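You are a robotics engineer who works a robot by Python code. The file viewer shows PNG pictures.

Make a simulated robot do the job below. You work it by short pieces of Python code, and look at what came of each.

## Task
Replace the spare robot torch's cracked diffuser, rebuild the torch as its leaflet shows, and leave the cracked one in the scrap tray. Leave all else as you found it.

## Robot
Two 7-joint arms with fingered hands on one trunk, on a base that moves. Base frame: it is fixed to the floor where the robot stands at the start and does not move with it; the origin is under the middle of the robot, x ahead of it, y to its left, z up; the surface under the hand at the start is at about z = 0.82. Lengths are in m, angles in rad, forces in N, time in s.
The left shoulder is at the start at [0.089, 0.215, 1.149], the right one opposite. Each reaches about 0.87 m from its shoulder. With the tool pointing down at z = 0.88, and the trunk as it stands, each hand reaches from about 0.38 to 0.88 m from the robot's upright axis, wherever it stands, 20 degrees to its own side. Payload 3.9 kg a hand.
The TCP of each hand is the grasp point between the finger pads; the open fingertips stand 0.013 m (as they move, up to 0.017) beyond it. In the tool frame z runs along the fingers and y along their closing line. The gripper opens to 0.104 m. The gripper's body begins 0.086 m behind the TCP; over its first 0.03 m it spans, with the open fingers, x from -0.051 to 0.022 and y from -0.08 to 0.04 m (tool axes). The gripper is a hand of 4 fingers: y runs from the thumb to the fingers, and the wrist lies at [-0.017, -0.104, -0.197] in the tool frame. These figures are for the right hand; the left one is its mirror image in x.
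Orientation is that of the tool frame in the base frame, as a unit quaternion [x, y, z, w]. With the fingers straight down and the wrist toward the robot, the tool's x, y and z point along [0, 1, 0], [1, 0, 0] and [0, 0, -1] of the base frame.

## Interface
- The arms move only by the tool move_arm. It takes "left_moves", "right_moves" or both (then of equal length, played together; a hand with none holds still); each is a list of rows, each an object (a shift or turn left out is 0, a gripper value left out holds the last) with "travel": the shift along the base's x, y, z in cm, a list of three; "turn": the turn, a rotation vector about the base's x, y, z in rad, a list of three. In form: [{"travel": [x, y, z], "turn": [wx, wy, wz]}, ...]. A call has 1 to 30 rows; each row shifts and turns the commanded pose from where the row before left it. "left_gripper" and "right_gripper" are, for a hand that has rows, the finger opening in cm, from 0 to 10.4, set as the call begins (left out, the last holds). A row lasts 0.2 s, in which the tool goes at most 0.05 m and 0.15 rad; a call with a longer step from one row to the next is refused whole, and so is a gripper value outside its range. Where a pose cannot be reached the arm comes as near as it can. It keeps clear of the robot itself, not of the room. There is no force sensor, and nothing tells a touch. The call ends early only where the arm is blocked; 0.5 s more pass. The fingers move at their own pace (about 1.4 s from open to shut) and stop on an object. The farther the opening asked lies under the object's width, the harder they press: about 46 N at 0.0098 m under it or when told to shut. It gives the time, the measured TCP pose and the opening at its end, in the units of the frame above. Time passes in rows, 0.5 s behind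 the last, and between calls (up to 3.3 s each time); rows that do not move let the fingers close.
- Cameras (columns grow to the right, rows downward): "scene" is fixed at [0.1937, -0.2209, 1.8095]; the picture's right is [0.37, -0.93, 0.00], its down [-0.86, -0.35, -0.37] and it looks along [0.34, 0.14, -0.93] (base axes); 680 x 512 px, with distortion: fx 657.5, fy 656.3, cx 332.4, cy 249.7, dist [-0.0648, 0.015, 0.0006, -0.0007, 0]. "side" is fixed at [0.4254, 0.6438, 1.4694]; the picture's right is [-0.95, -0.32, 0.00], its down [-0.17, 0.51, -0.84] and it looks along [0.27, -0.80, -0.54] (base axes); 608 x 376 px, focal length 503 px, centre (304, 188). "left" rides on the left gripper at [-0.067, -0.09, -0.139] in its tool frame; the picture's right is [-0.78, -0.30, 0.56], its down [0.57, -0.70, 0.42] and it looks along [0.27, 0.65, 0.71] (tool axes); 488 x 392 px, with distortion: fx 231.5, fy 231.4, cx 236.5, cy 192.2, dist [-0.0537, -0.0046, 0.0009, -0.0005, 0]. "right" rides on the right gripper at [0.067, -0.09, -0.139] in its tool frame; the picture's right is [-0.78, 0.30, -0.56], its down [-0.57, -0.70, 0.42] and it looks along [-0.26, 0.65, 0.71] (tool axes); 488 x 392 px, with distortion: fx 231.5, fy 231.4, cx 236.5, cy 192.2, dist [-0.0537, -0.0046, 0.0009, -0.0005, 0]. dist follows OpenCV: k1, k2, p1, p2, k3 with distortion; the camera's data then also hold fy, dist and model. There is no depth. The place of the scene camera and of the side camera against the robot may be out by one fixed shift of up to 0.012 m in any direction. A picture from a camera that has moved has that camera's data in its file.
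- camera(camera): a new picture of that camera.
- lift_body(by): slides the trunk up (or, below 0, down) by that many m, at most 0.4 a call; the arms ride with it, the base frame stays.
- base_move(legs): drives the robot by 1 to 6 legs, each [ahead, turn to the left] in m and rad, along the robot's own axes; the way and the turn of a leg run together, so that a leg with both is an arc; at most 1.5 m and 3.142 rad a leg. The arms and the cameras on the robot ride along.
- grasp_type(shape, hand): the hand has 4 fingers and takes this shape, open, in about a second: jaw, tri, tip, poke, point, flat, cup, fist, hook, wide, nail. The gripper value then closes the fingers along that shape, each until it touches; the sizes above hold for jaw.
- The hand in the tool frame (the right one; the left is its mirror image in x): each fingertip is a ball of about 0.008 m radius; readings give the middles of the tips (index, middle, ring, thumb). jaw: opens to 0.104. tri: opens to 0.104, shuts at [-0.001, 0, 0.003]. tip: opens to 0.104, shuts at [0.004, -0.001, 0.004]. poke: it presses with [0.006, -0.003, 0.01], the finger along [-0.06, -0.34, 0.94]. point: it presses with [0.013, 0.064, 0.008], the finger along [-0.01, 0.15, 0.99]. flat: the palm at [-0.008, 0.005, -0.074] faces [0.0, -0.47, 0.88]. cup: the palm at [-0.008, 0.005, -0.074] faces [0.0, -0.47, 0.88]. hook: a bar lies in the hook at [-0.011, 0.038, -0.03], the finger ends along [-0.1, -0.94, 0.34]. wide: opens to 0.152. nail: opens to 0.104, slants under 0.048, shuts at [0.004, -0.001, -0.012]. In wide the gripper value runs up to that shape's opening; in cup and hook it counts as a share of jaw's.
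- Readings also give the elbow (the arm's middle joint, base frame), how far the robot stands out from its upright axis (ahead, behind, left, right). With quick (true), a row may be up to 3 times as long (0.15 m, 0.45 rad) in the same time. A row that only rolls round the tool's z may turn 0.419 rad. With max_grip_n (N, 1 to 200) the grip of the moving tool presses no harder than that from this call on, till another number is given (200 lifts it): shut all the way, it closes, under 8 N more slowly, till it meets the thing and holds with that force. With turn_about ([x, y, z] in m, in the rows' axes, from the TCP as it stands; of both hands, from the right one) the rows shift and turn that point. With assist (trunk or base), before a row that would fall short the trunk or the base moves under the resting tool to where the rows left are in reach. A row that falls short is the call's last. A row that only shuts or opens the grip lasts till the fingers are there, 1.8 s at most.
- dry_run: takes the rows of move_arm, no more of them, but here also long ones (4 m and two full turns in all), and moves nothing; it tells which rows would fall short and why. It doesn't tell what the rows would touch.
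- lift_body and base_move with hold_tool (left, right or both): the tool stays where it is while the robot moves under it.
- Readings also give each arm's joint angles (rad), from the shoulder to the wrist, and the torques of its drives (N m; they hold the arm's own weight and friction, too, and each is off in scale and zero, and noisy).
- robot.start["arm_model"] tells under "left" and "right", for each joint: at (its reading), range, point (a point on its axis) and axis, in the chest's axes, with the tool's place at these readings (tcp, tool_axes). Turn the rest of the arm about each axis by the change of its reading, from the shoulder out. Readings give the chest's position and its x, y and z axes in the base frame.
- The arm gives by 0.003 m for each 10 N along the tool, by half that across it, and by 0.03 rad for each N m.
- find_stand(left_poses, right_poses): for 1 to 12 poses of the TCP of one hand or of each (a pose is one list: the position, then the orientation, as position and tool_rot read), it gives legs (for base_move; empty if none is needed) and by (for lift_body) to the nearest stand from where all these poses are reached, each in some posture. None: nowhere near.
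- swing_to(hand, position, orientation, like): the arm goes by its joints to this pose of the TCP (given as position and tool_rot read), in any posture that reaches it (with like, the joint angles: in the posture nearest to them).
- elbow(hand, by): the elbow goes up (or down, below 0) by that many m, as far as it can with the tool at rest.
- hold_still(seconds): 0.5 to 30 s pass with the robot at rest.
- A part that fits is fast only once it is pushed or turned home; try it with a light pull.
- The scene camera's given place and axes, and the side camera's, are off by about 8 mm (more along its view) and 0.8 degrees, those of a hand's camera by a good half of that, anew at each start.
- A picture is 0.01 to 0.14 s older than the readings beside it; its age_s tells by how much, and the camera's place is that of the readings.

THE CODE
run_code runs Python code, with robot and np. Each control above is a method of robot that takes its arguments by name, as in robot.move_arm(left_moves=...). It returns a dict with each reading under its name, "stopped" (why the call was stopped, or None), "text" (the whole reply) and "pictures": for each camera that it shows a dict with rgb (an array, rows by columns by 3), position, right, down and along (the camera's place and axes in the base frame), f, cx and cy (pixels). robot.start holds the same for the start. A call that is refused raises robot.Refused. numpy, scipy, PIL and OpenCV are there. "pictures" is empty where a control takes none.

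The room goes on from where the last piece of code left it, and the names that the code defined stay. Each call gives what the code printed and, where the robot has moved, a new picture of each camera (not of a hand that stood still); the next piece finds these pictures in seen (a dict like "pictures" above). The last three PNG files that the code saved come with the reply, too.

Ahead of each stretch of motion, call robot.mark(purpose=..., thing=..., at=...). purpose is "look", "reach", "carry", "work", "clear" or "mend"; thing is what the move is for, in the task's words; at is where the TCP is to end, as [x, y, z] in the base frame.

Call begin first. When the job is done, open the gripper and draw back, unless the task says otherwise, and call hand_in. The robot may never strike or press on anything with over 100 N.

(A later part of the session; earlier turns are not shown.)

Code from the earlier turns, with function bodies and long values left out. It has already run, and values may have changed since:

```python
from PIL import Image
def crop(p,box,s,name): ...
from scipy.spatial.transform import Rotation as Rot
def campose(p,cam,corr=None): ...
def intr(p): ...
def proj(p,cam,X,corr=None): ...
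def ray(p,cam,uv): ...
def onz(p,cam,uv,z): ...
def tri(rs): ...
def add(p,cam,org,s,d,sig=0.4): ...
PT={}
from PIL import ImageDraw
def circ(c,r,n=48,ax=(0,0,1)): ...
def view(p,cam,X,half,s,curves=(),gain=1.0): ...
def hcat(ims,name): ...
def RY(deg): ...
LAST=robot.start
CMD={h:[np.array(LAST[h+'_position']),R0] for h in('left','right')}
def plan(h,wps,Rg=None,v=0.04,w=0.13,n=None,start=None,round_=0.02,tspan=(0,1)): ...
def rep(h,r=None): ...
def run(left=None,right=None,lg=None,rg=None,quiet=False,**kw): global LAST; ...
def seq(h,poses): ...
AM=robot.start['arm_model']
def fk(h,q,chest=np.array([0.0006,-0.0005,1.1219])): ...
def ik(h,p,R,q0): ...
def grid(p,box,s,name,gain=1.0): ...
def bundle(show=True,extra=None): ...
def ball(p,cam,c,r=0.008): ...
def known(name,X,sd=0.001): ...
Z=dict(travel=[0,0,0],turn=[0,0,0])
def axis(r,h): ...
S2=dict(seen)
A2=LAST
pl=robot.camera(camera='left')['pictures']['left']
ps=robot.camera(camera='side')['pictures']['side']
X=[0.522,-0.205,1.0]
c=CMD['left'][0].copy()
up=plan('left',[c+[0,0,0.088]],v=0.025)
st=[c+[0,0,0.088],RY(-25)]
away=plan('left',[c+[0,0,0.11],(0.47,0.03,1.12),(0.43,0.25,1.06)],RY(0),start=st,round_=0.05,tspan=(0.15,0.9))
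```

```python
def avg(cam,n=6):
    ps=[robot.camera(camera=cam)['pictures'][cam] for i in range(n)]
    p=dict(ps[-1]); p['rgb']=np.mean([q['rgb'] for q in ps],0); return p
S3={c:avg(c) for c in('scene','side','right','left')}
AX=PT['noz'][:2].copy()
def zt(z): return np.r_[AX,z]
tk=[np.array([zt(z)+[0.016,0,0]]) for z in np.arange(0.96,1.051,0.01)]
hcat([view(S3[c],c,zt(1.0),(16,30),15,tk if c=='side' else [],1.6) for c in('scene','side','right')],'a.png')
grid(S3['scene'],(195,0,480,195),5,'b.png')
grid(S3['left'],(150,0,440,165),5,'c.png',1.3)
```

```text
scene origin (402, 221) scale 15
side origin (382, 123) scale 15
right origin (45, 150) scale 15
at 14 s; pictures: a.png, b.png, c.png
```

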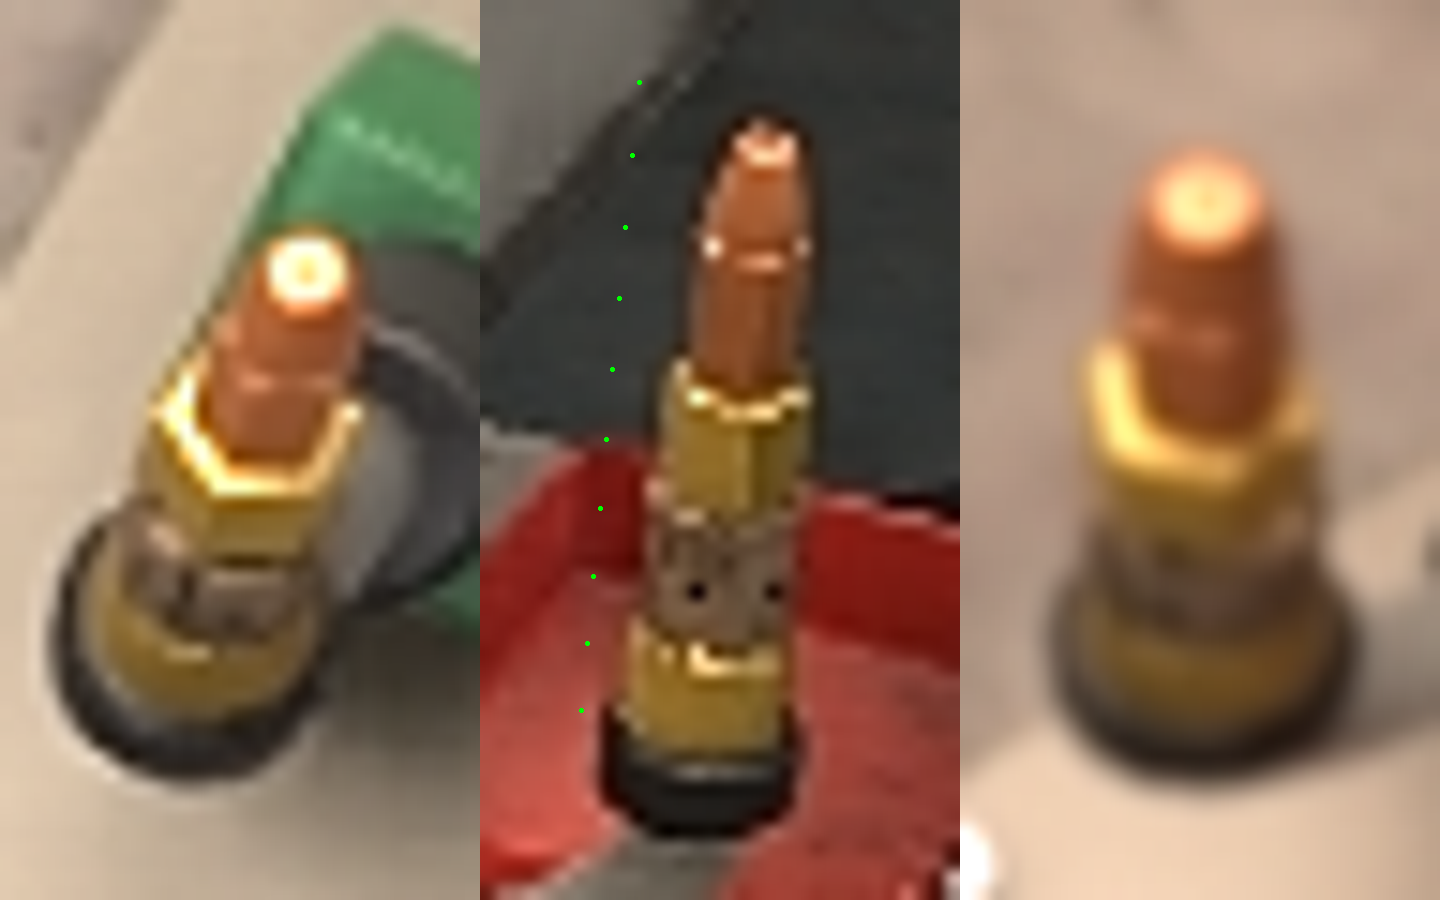

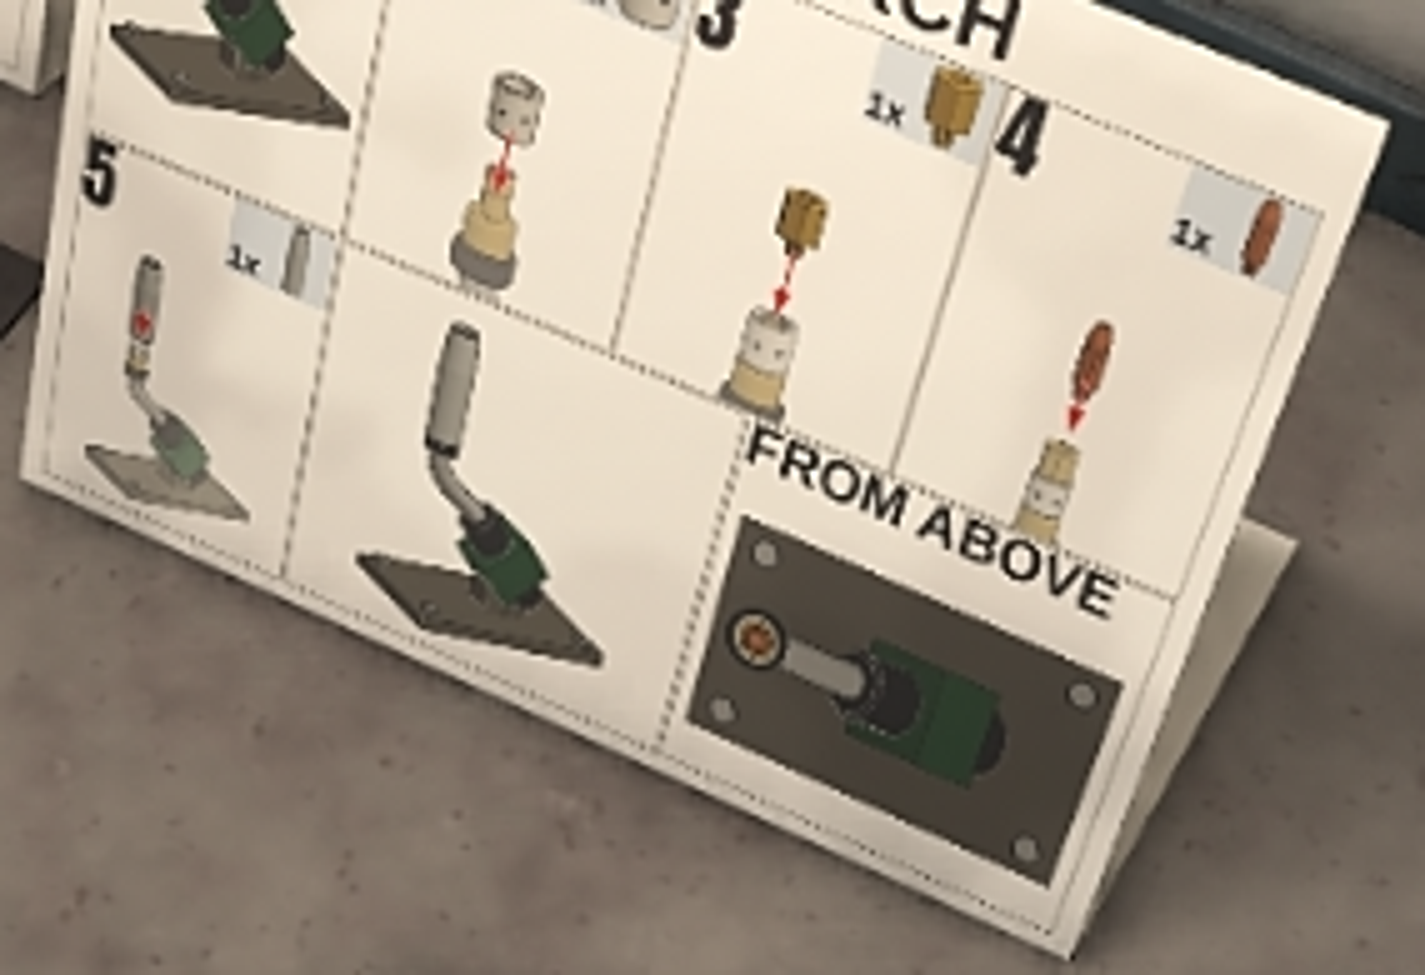

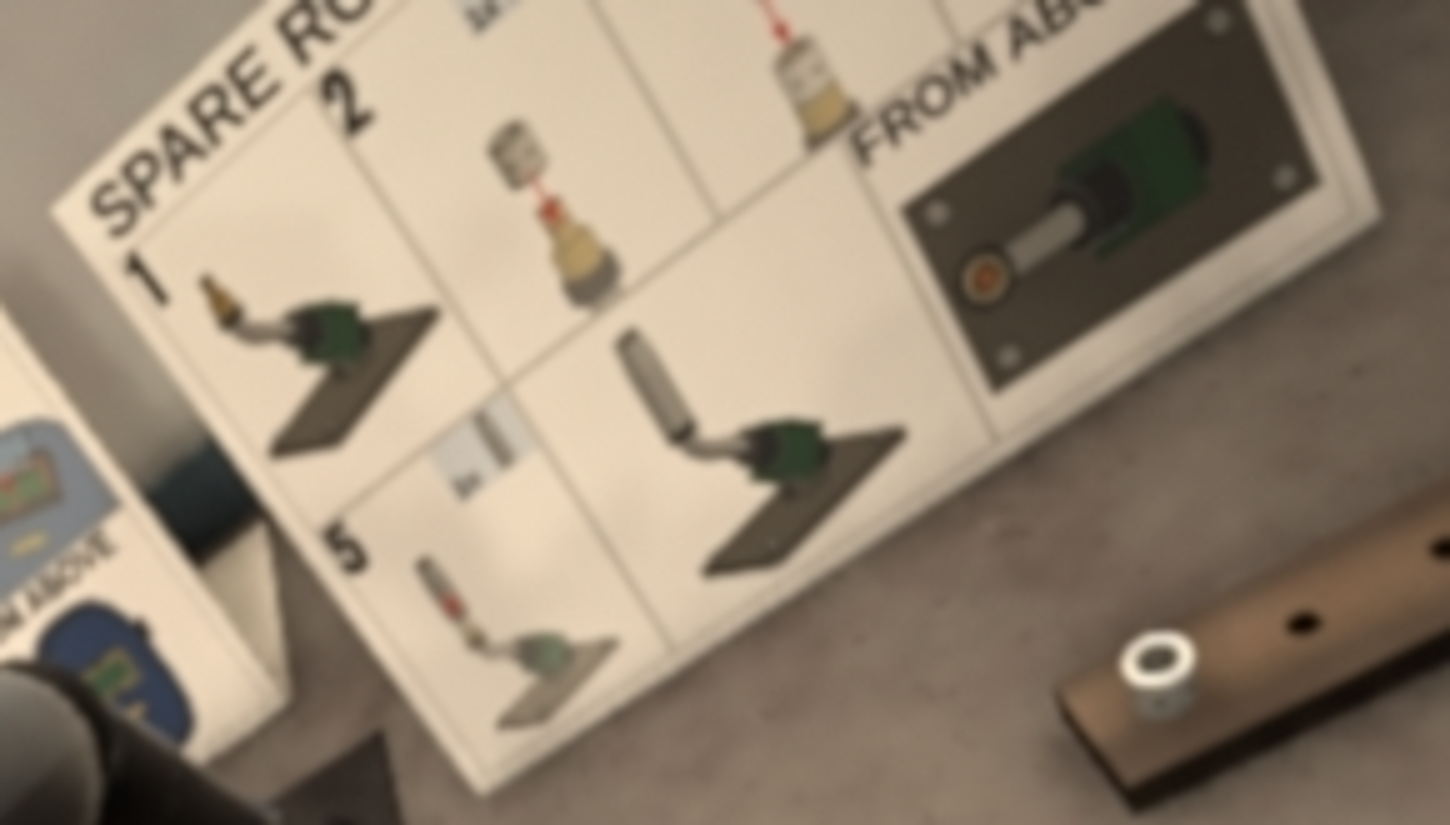

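```python
add(S3['scene'],'scene',(402,221),15,dict(tip=(306,272)))
add(S3['side'],'side',(382,123),15,dict(tip=(765-480,146)))
add(S3['right'],'right',(45,150),15,dict(tip=(1207-960,200)))
add(S3['left'],'left',(150,0),5,dict(dif=(1158,659),h2=(1303,623)))
bundle()
AX=PT['tip'][:2].copy()
def hexa(c,af,deg,n=6):
    a=np.radians(deg+30+60*np.arange(7)); V=np.array(c)+af/np.sqrt(3)*np.c_[np.cos(a),np.sin(a),0*a]
    return np.concatenate([np.linspace(V[i],V[i+1],n,endpoint=False) for i in range(6)])
def model(hd=-9.6,td=-9.6):
    return [circ(zt(1.0437),0.0035,16),hexa(zt(1.030),0.012,td,4),hexa(zt(1.012),0.016,hd),circ(zt(0.9945),0.009,30),circ(zt(0.976),0.010,30),circ(zt(0.9635),0.013,30)]
hcat([view(S3[c],c,zt(1.0),(16,30),15,model(),1.6) for c in('scene','side','right')],'a.png')
```

```text
cost 19.232381730815813 74
scene [-0.0067  0.011  -0.0153  0.0061  0.0002  0.0082]
right [ 0.0051 -0.001   0.0023 -0.0039  0.0018 -0.0049]
left [ 0.0008  0.0007  0.0008 -0.0066  0.0043  0.0044]
side [ 0.0025  0.0066 -0.0005 -0.0007 -0.0063  0.0096]
FL [ 0.6635 -0.19    0.8358] [0.0012 0.001  0.0014]
FR [ 0.6509 -0.2651  0.8358] [0.0012 0.0011 0.0014]
NL [ 0.5236 -0.1666  0.8358] [0.001  0.0009 0.0014]
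NR [ 0.5109 -0.2416  0.8358] [0.001  0.0009 0.0014]
_li1 [ 0.5518 -0.2268  1.0809] [0.0007 0.0007 0.0007]
_lm1 [ 0.5602 -0.2077  1.0816] [0.0007 0.0007 0.0007]
_lt1 [ 0.491  -0.1889  1.0819] [0.0007 0.0007 0.0007]
dif [0.5648 0.0462 0.861 ] [0.0011 0.001  0.0014]
h1 [ 0.5502 -0.0424  0.8415] [0.0011 0.001  0.0013]
h2 [0.5579 0.0019 0.8415] [0.0011 0.001  0.0013]
noz [ 0.5221 -0.205   1.0472] [0.0007 0.0007 0.0008]
peg [ 0.5427 -0.0872  0.8547] [0.001  0.0009 0.0013]
tip [ 0.5223 -0.205   1.0434] [0.0007 0.0008 0.0009]
scene origin (402, 221) scale 15
side origin (382, 123) scale 15
right origin (45, 149) scale 15
at 14 s; pictures: a.png
```

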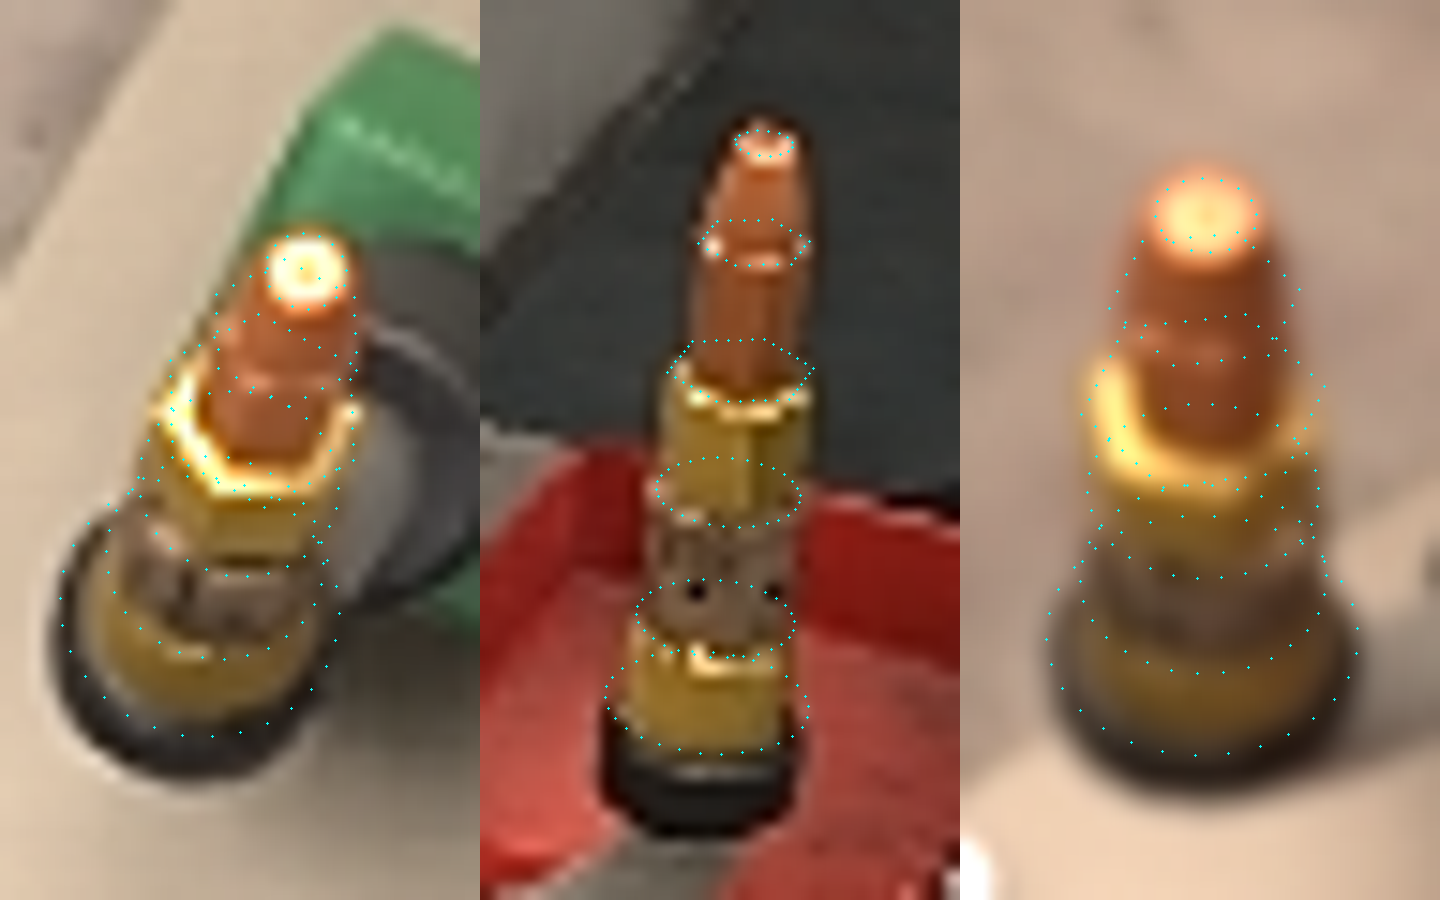

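```python
YAW=20.4; RR=RY(YAW)
def tcp_for(xy,z,off=(-0.001,0.0015)): return np.r_[np.array(xy)[:2],z]-RR.apply([off[0],off[1],0])
g=tcp_for(AX,1.0255)
robot.mark(purpose="reach",thing="contact tip",at=g.tolist())
r=robot.grasp_type(shape='tri',hand='right'); print(r['right_fingertips'])
rows=plan('right',[g+[0,-0.01,0.085],g+[0,0,0.042]],RR,round_=0.04)
print(robot.dry_run(right_moves=rows)['text'].split('\n')[0])
run(right=rows,rg=3.2)
```

```text
[[0.0123, 0.0596, 0.0031], [-0.0104, 0.0604, 0.0042], [-0.0301, -0.0071, -0.0489], [0.0002, -0.0602, 0.0013]]
every row is in reach
right t 17.3 pos [ 0.5192 -0.2054  1.0679] err mm [-1.3 -0.8  0.4] rot err [-0.0039 -0.0021 -0.0034] w 0.0325 stopped None
   tips [[0.0088, 0.0226, 0.0047], [-0.0111, 0.024, 0.0041], [-0.0303, -0.0066, -0.0546], [-0.0006, -0.0252, 0.0028]] 
   q [0.702, 1.265, -0.236, 2.283, 1.309, -1.511, 0.653] tau [15.78, 9.82, 9.95, -0.53, -0.9, 0.68, 0.03] chest [0.0002, 0.0005, 1.1234]
at 17 s; pictures: scene, right, side
```

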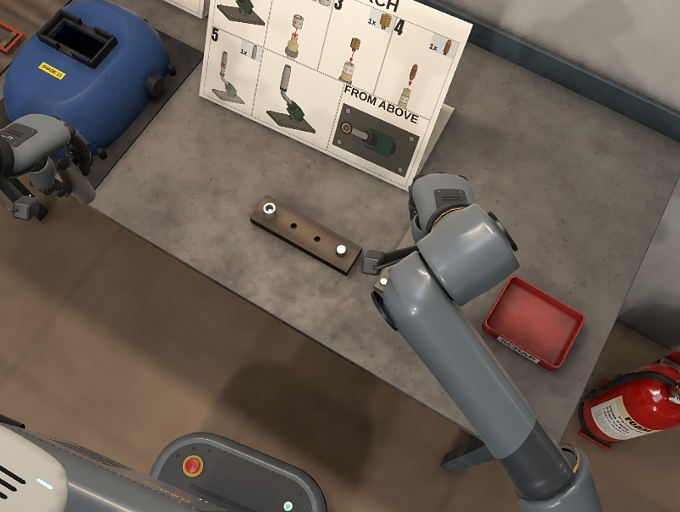

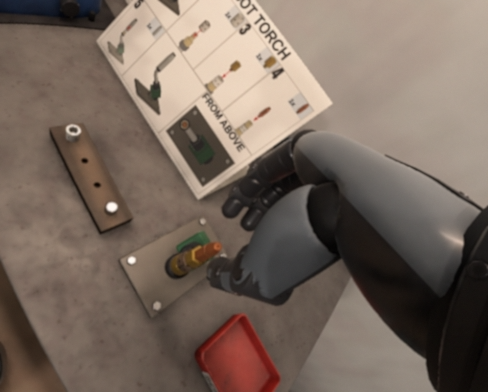

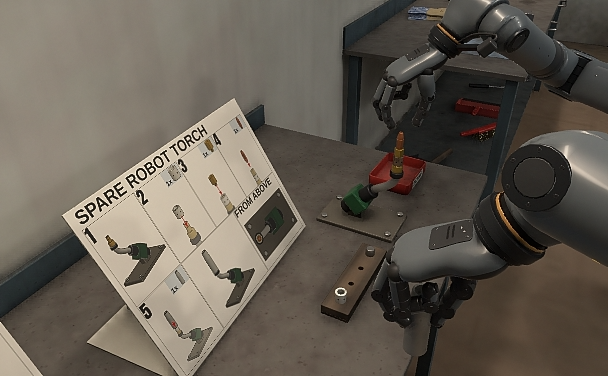

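```python
S4={c:avg(c,4) for c in('side','right')}; B4=LAST
def tipsW(r,h): return np.array(r[h+'_position'])+Rot.from_quat(r[h+'_tool_rot']).apply(np.array(r[h+'_fingertips']))
T=tipsW(LAST,'right')
grid(S4['right'],(50,110,270,320),6,'a.png',1.2)
for n in PT:
    if n[0]!='_': print(n,(proj(S4['right'],'right',PT[n])-[50,110]+0.5)*6)
hcat([view(S4[c],c,zt(1.05),hw,s,[ball(S4[c],c,t,0.007) for t in T[[0,1,3]]]+[np.array([PT['tip']])],1.8) for c,hw,s in(('right',(40,55),9),('side',(30,40),12))],'b.png')
```

```text
FL [914.7378 667.3556]
FR [1039.2596  876.5679]
NL [492.0029 898.4428]
NR [ 643.5607 1169.2415]
dif [141.4018 122.1429]
h1 [285.0448 450.19  ]
h2 [210.333  305.5558]
noz [1015.6919  804.4963]
peg [373.8148 581.4994]
tip [1002.4219  810.9241]
right origin (181, 188) scale 9
side origin (371, 89) scale 12
at 17 s; pictures: a.png, b.png
```

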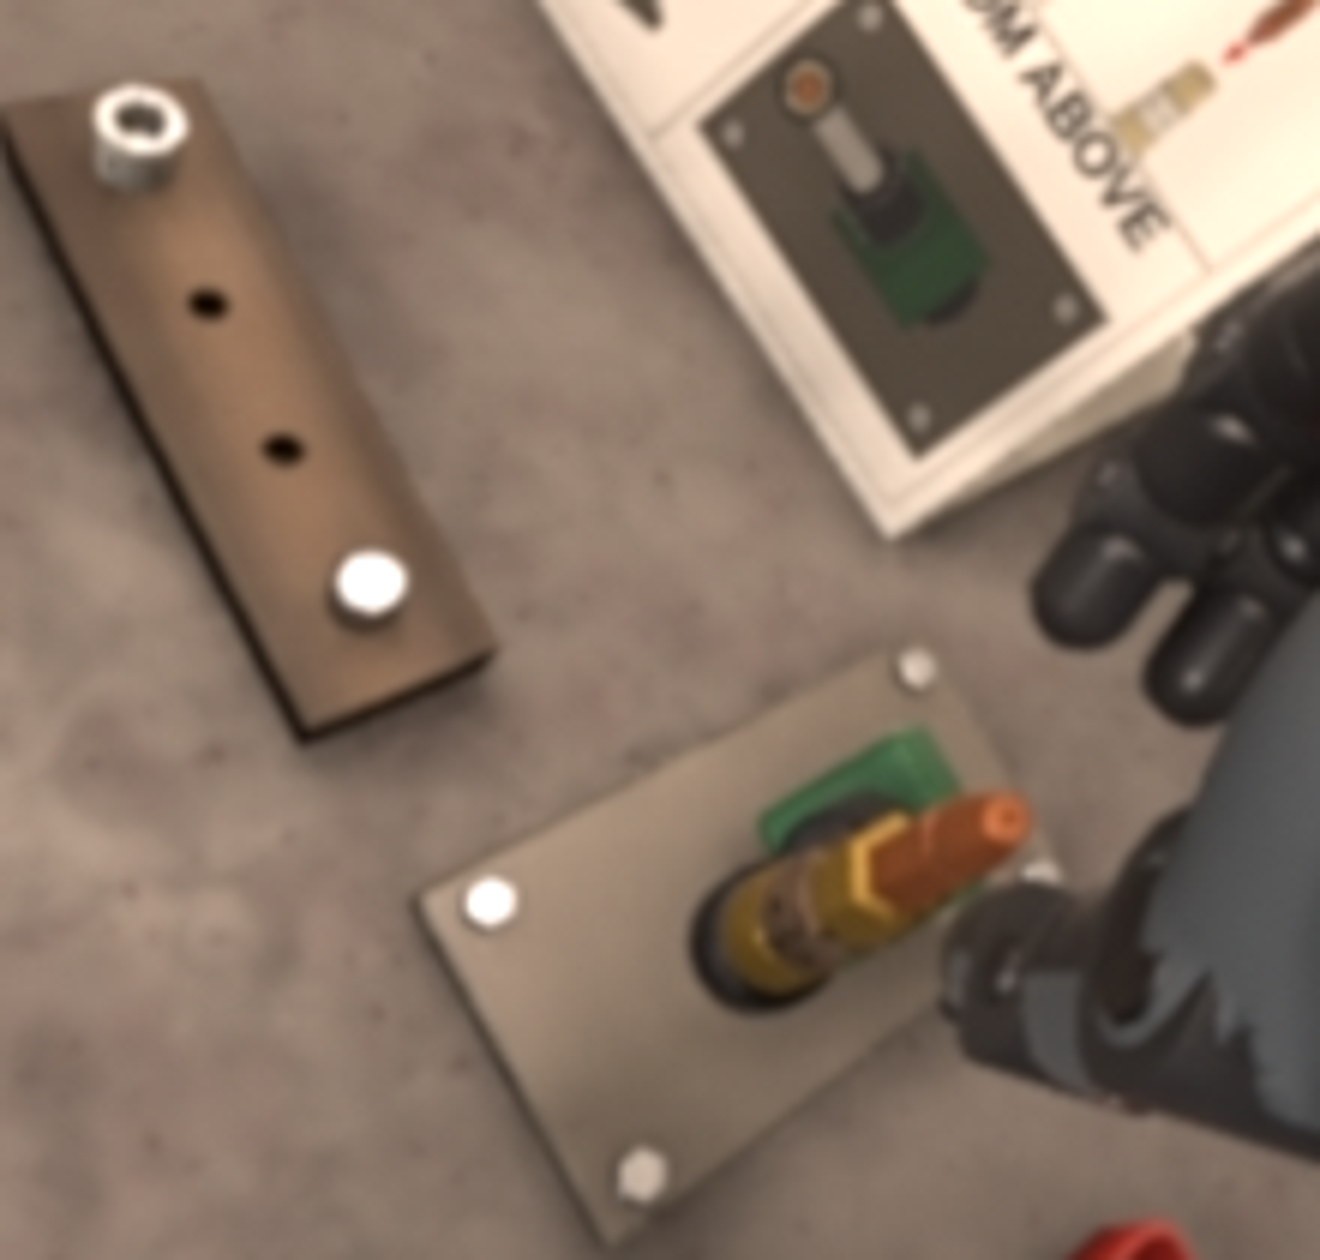

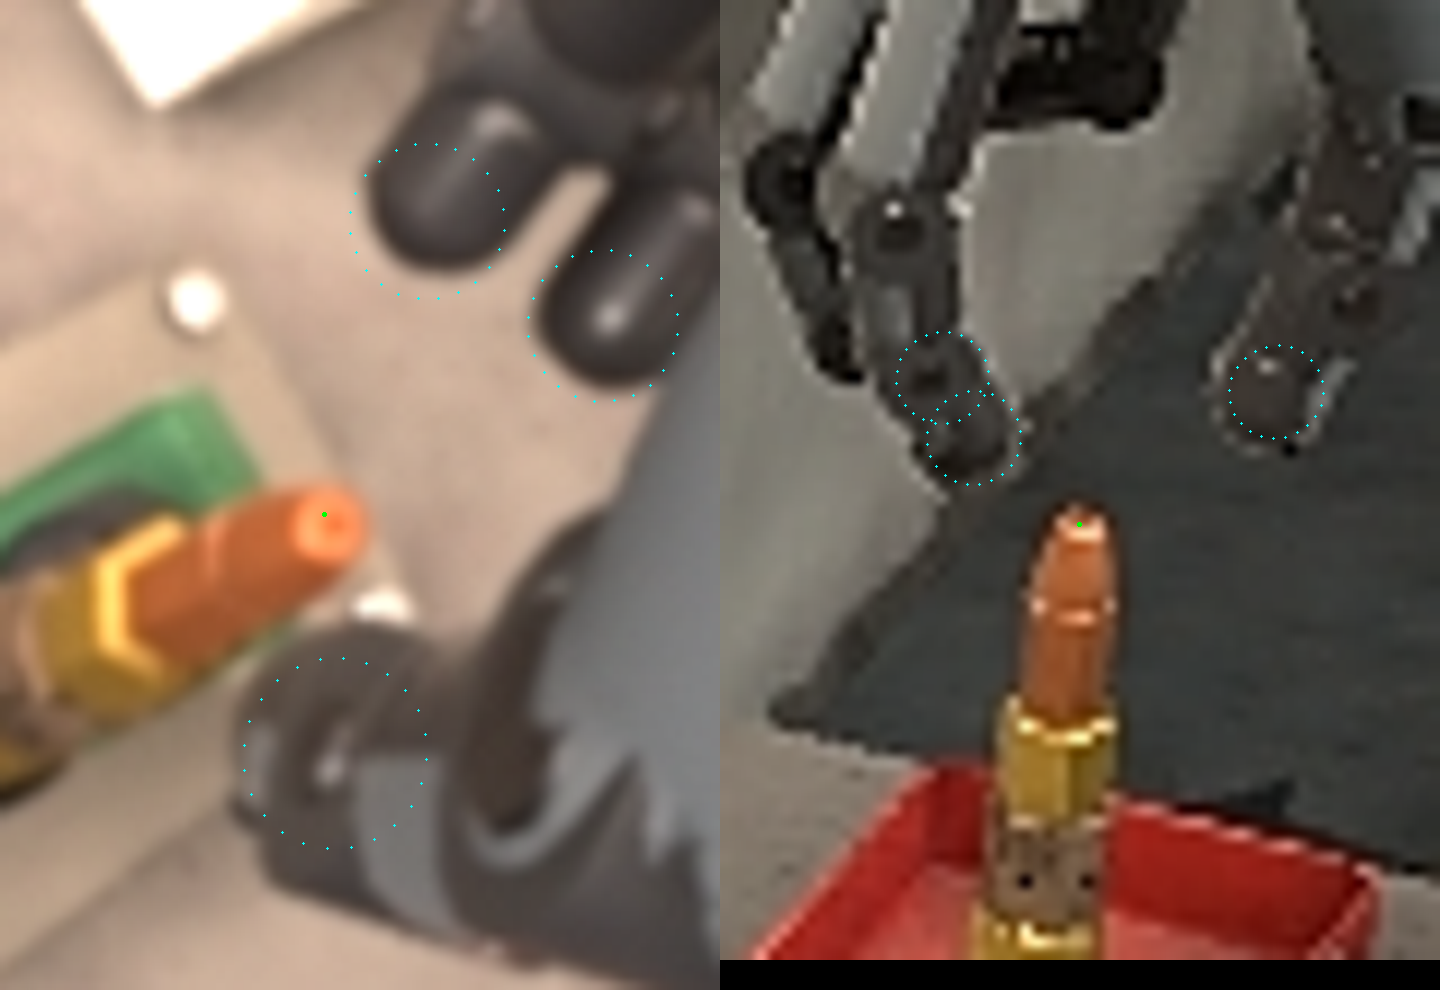

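```python
add(S4['right'],'right',(50,110),6,dict(dif=(141,120),h2=(208,303),h1=(283,449),peg=(371,581),FL=(916,666),NL=(491,901),NR=(643,1173),tip=(1007,817)),0.3)
known('_ri1',T[0]);known('_rm1',T[1]);known('_rt1',T[3])
add(S4['right'],'right',(181,188),9,dict(_ri1=(436,203),_rm1=(606,320),_rt1=(338,735)),1.4)
add(S4['side'],'side',(371,89),12,dict(_ri1=(970-720,443),_rt1=(1268-720,397)),0.7)
bundle()
AX=PT['tip'][:2].copy()
# how the measured pose sits against my running command
print('cmd',CMD['right'][0],'meas',LAST['right_position'],'fk',fk('right',LAST['right_joint angles'],np.array(LAST['chest position']))[0])
print('start meas',robot.start['right_position'],'model',np.array(AM['right']['tcp'])+robot.start['chest position'])
```

```text
cost 25.130832745579134 100
scene [-0.0043  0.0119 -0.0149  0.0065 -0.0019  0.0083]
right [ 0.0049 -0.0004  0.0039 -0.0038  0.0005 -0.0053]
left [ 0.0013  0.0002  0.0007 -0.0076  0.0049  0.005 ]
side [ 0.0018  0.007  -0.0001 -0.0001 -0.0049  0.0087]
FL [ 0.6627 -0.1902  0.8363] [0.0011 0.0008 0.0012]
FR [ 0.65   -0.2653  0.8363] [0.0011 0.0009 0.0012]
NL [ 0.5229 -0.1671  0.8363] [0.0008 0.0007 0.0012]
NR [ 0.5102 -0.2419  0.8363] [0.0008 0.0007 0.0012]
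_li1 [ 0.5515 -0.2272  1.0809] [0.0007 0.0006 0.0007]
_lm1 [ 0.5599 -0.2081  1.0816] [0.0007 0.0006 0.0007]
_lt1 [ 0.4907 -0.1894  1.082 ] [0.0006 0.0006 0.0007]
_ri1 [ 0.5377 -0.1888  1.0633] [0.0006 0.0007 0.0007]
_rm1 [ 0.5455 -0.2073  1.0638] [0.0008 0.0007 0.0009]
_rt1 [ 0.4964 -0.2139  1.065 ] [0.0006 0.0007 0.0007]
dif [0.5644 0.0457 0.861 ] [0.0009 0.0009 0.0011]
h1 [ 0.5496 -0.0429  0.8418] [0.0008 0.0008 0.0011]
h2 [0.5573 0.0015 0.8417] [0.0009 0.0009 0.0011]
noz [ 0.5216 -0.2056  1.0474] [0.0006 0.0005 0.0007]
peg [ 0.5421 -0.0876  0.8549] [0.0008 0.0007 0.0011]
tip [ 0.5217 -0.2059  1.0434] [0.0006 0.0005 0.0007]
cmd [ 0.5205 -0.2046  1.0675] meas [0.5192, -0.2054, 1.0679] fk [ 0.5202 -0.2032  1.0686]
start meas [0.4721, -0.3816, 1.2032] model [ 0.4719 -0.3813  1.2031]
at 17 s; pictures: none, as the robot has not moved
```

```python
g=tcp_for(AX,1.0255)+[0.0006,0.0004,0]
robot.mark(purpose="reach",thing="contact tip",at=g.tolist())
run(right=plan('right',[g],v=0.015))
B5=LAST; p5=robot.camera(camera='right')['pictures']['right']
run(right=[Z],rg=0,max_grip_n=18)
B6=LAST; axis(LAST,'right')
S6={c:avg(c,4) for c in('side','right')}
def hview(p,s=8,gain=1.8,box=(190,195,280,285),curves=()):
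    im=Image.fromarray(np.clip(p['rgb'].astype(float)*gain,0,255).astype(np.uint8)).crop(box); im=im.resize((im.width*s,im.height*s),Image.BICUBIC)
    d=ImageDraw.Draw(im)
    for c in curves:
        for z in (proj(p,'right',np.atleast_2d(c))-box[:2]+0.5)*s: d.ellipse([z[0]-1,z[1]-1,z[0]+1,z[1]+1],fill=(0,255,255))
    return im
hcat([hview(p5),hview(S6['right'])],'a.png')
hcat([view(S6['side'],'side',zt(1.02),(30,35),12,gain=1.8)],'b.png')
```

```text
right t 18.6 pos [ 0.5206 -0.2041  1.0246] err mm [ 0.   1.  -0.9] rot err [-0.0023 -0.0033 -0.0034] w 0.0326 stopped None
   tips [[0.0088, 0.0226, 0.0047], [-0.0111, 0.024, 0.0041], [-0.0303, -0.0066, -0.0546], [-0.0006, -0.0252, 0.0028]] 
   q [0.59, 1.264, -0.262, 2.32, 1.218, -1.433, 0.653] tau [14.05, 9.88, 9.98, -0.45, -0.93, 0.68, -0.03] chest [0.0003, 0.0003, 1.1234]
right t 20.3 pos [ 0.521  -0.204   1.0249] err mm [ 0.4  1.1 -0.6] rot err [-0.0023 -0.0033 -0.0034] w 0.0027 stopped None
   tips [[0.0072, 0.0074, 0.0038], [-0.0103, 0.0075, 0.0042], [-0.0307, -0.0067, -0.0555], [0.0, -0.0124, 0.0026]] 
   q [0.592, 1.262, -0.262, 2.318, 1.218, -1.433, 0.653] tau [13.8, 10.81, 10.41, 0.16, -0.76, 0.6, -0.02] chest [0.0004, 0.0005, 1.1234]
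axis in tool [-0.0016 -0.0006  0.0035] dia 0.0078 base [ 0.521  -0.2057  1.0214]
side origin (369, 108) scale 12
at 20 s; pictures: scene, right, side, a.png, b.png
```

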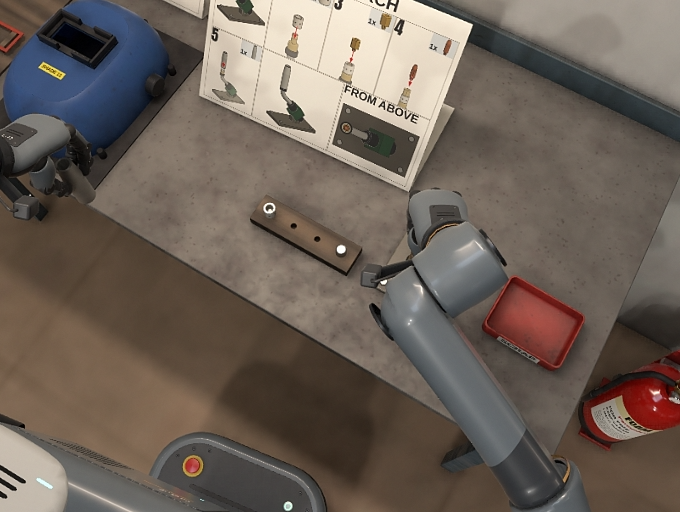

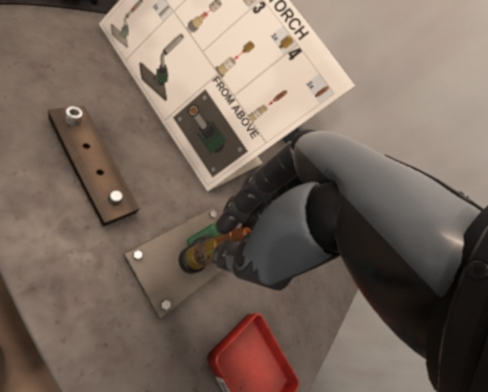

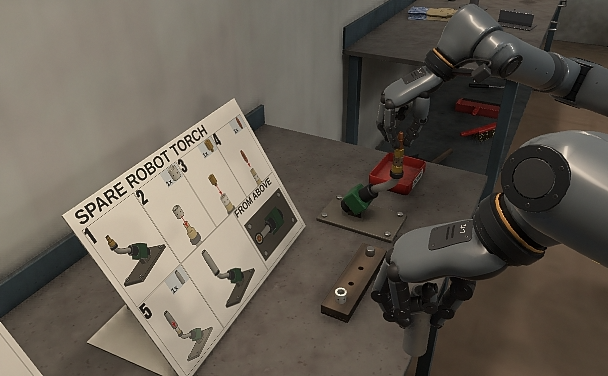

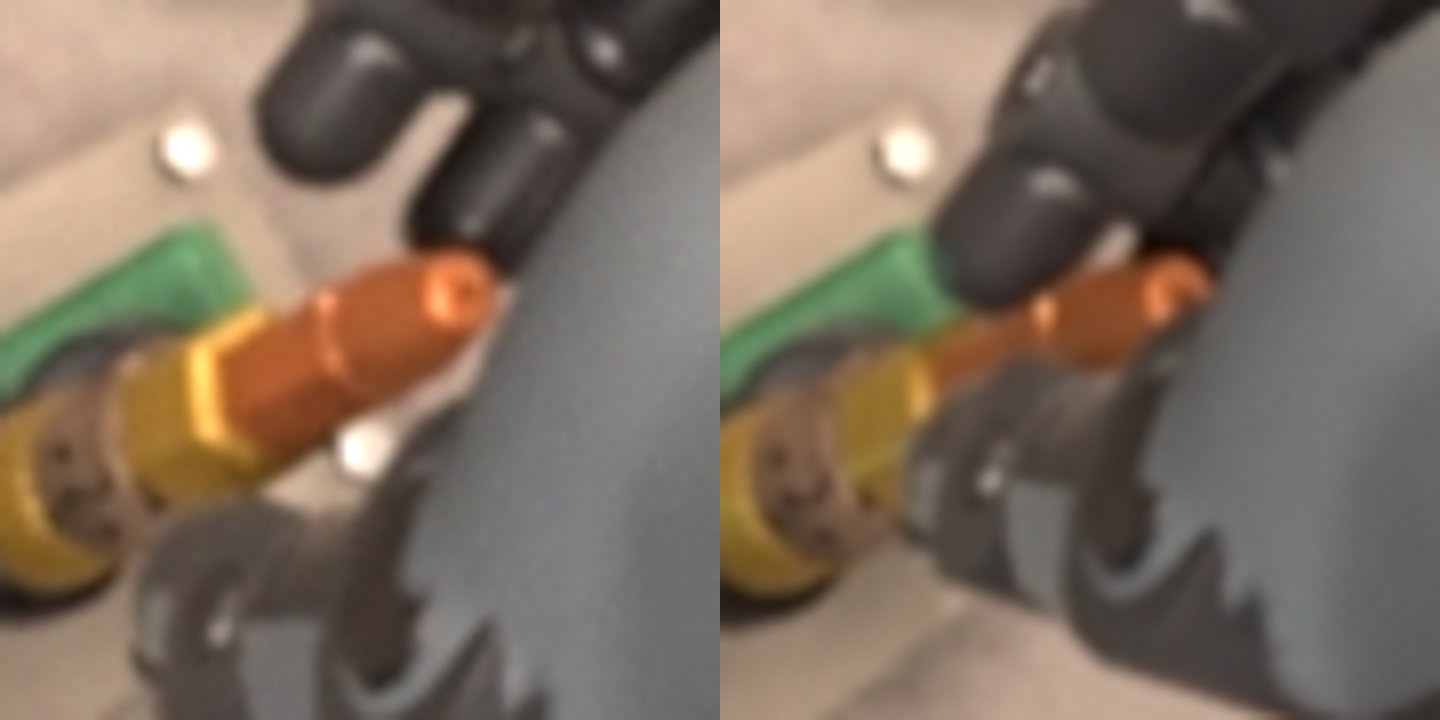

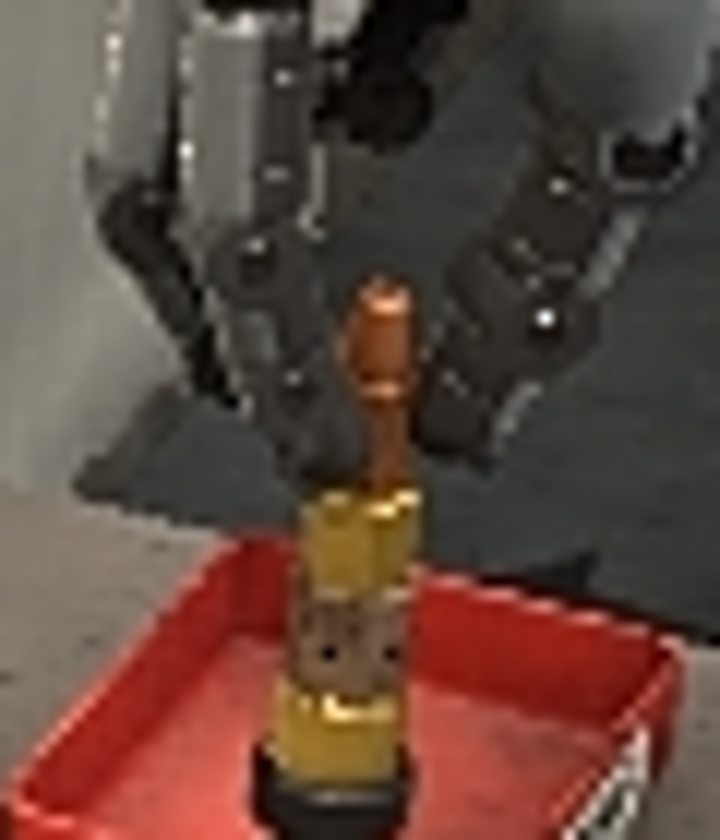

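```python
TIP_G=CMD['right'][0].copy()
robot.mark(purpose="work",thing="contact tip",at=(TIP_G+[0,0,0.03]).tolist())
run(right=plan('right',[TIP_G+[0,0,0.005]],n=2)+plan('right',[TIP_G+[0,0,0.03]],n=4,start=[TIP_G+[0,0,0.005],RR]))
B7=LAST; axis(LAST,'right')
S7={c:avg(c,4) for c in('side','right')}
hcat([hview(S6['right'],box=(175,205,265,295)),hview(S7['right'],box=(175,205,265,295))],'a.png')
hcat([view(S7['side'],'side',zt(1.03),(30,35),14,gain=1.8)],'b.png')
```

```text
right t 22.2 pos [ 0.5191 -0.2042  1.0561] err mm [-1.5  0.9  0.6] rot err [-0.0034 -0.0049 -0.0034] w 0.0 stopped None
   tips [[0.0063, 0.0043, 0.0027], [-0.0109, -0.0029, -0.0002], [-0.03, -0.0046, -0.0644], [-0.0002, -0.0011, -0.0009]] 
   q [0.668, 1.265, -0.239, 2.293, 1.285, -1.491, 0.653] tau [14.09, 10.31, 10.17, -0.48, -0.86, 0.64, 0.03] chest [-0.0007, 0.0009, 1.1238]
axis in tool [-0.0085  0.0155  0.0005] dia 0.0211 base [ 0.5366 -0.2068  1.0557]
side origin (370, 104) scale 14
at 22 s; pictures: scene, right, side, a.png, b.png
```

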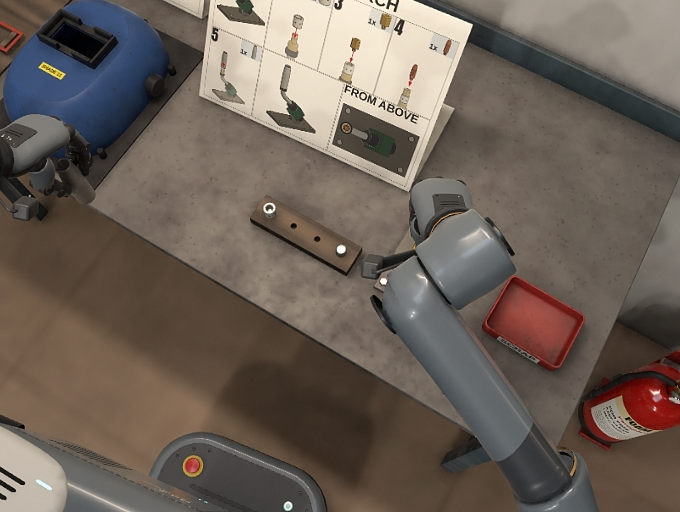

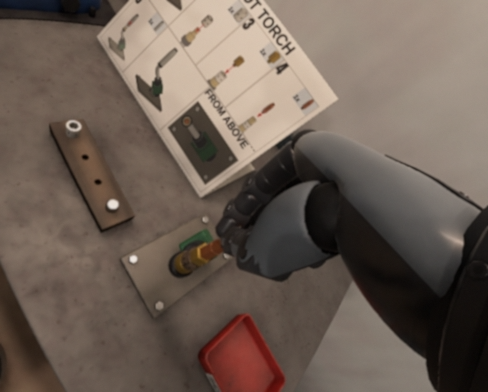

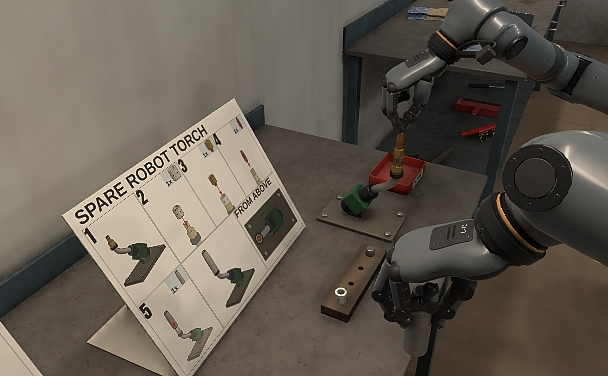

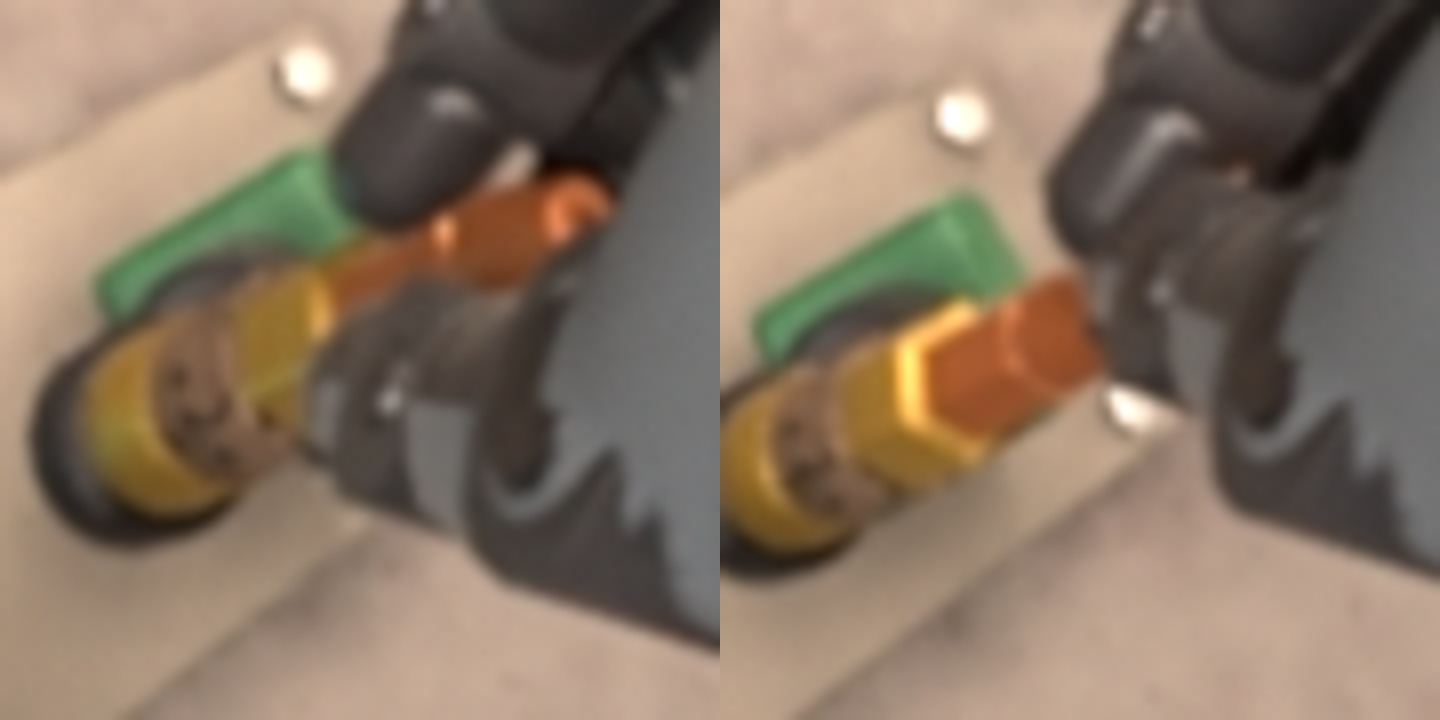

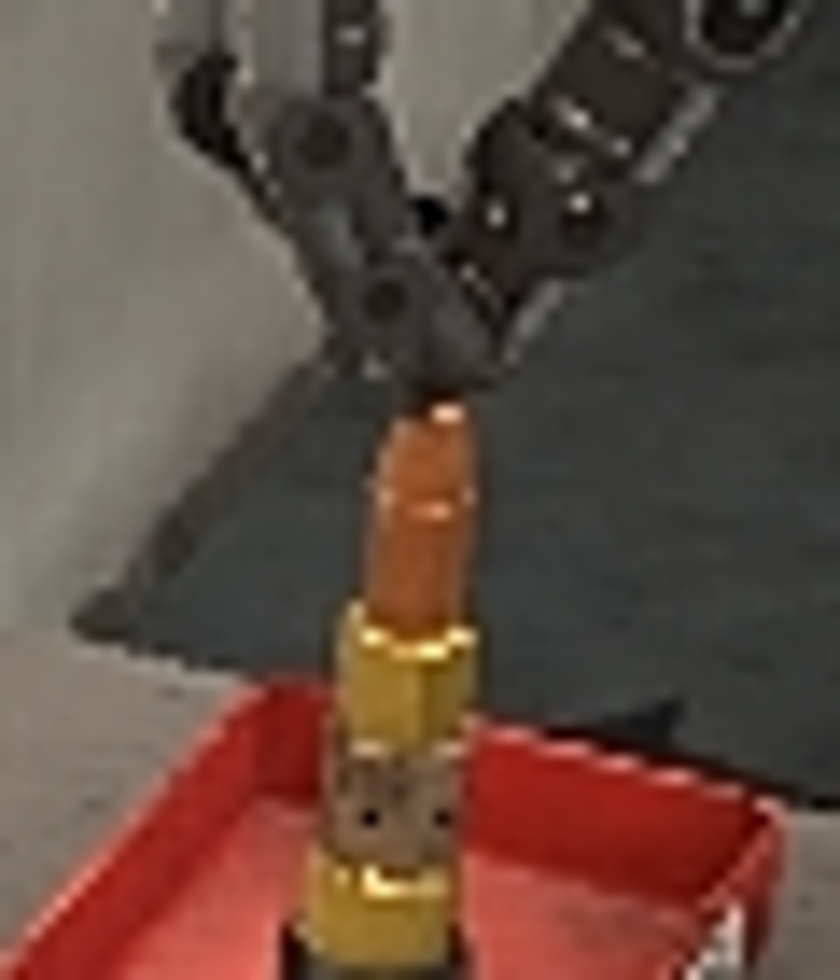

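```python
g=TIP_G+[0.0,-0.0003,0]
robot.mark(purpose="mend",thing="contact tip",at=g.tolist())
run(right=[Z]+plan('right',[g],n=3),rg=2.6)
run(right=[Z],rg=0,max_grip_n=40)
C0=LAST
S8={c:avg(c,3) for c in('side','right')}
robot.mark(purpose="work",thing="contact tip",at=(g+[0,0,0.006]).tolist())
run(right=plan('right',[g+[0,0,0.006]],n=3))
C1=LAST
S9={c:avg(c,3) for c in('side','right')}
def wrench(h,r,r0):
    q=np.array(r[h+'_joint angles']); p,R,_=fk(h,q); J=np.zeros((6,7))
    for i in range(7):
        d=q.copy(); d[i]+=1e-5; a,b,_=fk(h,d); J[:,i]=np.r_[a-p,(b*R.inv()).as_rotvec()]/1e-5
    dt=np.array(r[h+'_joint torques'])-np.array(r0[h+'_joint torques'])
    W=1/np.array([1,1,.6,.6,.15,.15,.1])
    F=np.linalg.lstsq(J[:3].T*W[:,None],dt*W,rcond=None)[0]; print('force by hand on thing',F.round(1),'dtau',dt.round(2)); return F
wrench('right',C1,B5)
hcat([hview(S8['right'],box=(175,205,265,295)),hview(S9['right'],box=(175,205,265,295))],'a.png')
hcat([view(s['side'],'side',zt(1.02),(22,32),14,gain=1.8) for s in (S8,S9)],'b.png')
```

```text
right t 24.0 pos [ 0.5202 -0.2037  1.0259] err mm [-0.4  1.7  0.4] rot err [-0.0023 -0.0033 -0.0034] w 0.0253 stopped None
   tips [[0.0091, 0.0209, 0.0041], [-0.0113, 0.0212, 0.0037], [-0.0307, -0.0074, -0.0538], [-0.0009, -0.0222, 0.0029]] 
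   q [0.586, 1.264, -0.258, 2.321, 1.22, -1.435, 0.653] tau [14.36, 11.19, 10.45, 0.0, -0.87, 0.61, 0.01] chest [0.0, 0.0003, 1.1222]
right t 25.7 pos [ 0.5197 -0.2035  1.0256] err mm [-0.9  1.9  0.1] rot err [-0.0057 -0.0082 -0.0034] w 0.0015 stopped None
   tips [[0.0071, 0.0073, 0.003], [-0.0107, 0.008, 0.0047], [-0.0303, -0.0067, -0.0586], [0.0009, -0.0089, 0.0023]] 
   q [0.583, 1.265, -0.257, 2.327, 1.215, -1.431, 0.654] tau [14.98, 11.7, 11.33, -0.6, -1.18, 0.76, 0.09] chest [-0.0002, 0.0004, 1.1222]
right t 26.6 pos [ 0.5199 -0.2034  1.026 ] err mm [-0.7  2.  -5.5] rot err [-0.0011 -0.0016 -0.0034] w 0.0008 stopped None
   tips [[0.0071, 0.0073, 0.003], [-0.0107, 0.008, 0.0047], [-0.0303, -0.0046, -0.0634], [0.0009, -0.0089, 0.0023]] 
   q [0.593, 1.264, -0.26, 2.323, 1.222, -1.44, 0.654] tau [20.8, 11.73, 15.13, -1.11, -1.96, 1.42, 0.18] chest [0.0005, -0.0001, 1.122]
force by hand on thing [-2.1 -1.1 12.9] dtau [ 6.75  1.85  5.15 -0.66 -1.03  0.74  0.21]
side origin (377, 111) scale 14
side origin (377, 111) scale 14
at 27 s; pictures: scene, right, side, a.png, b.png
```

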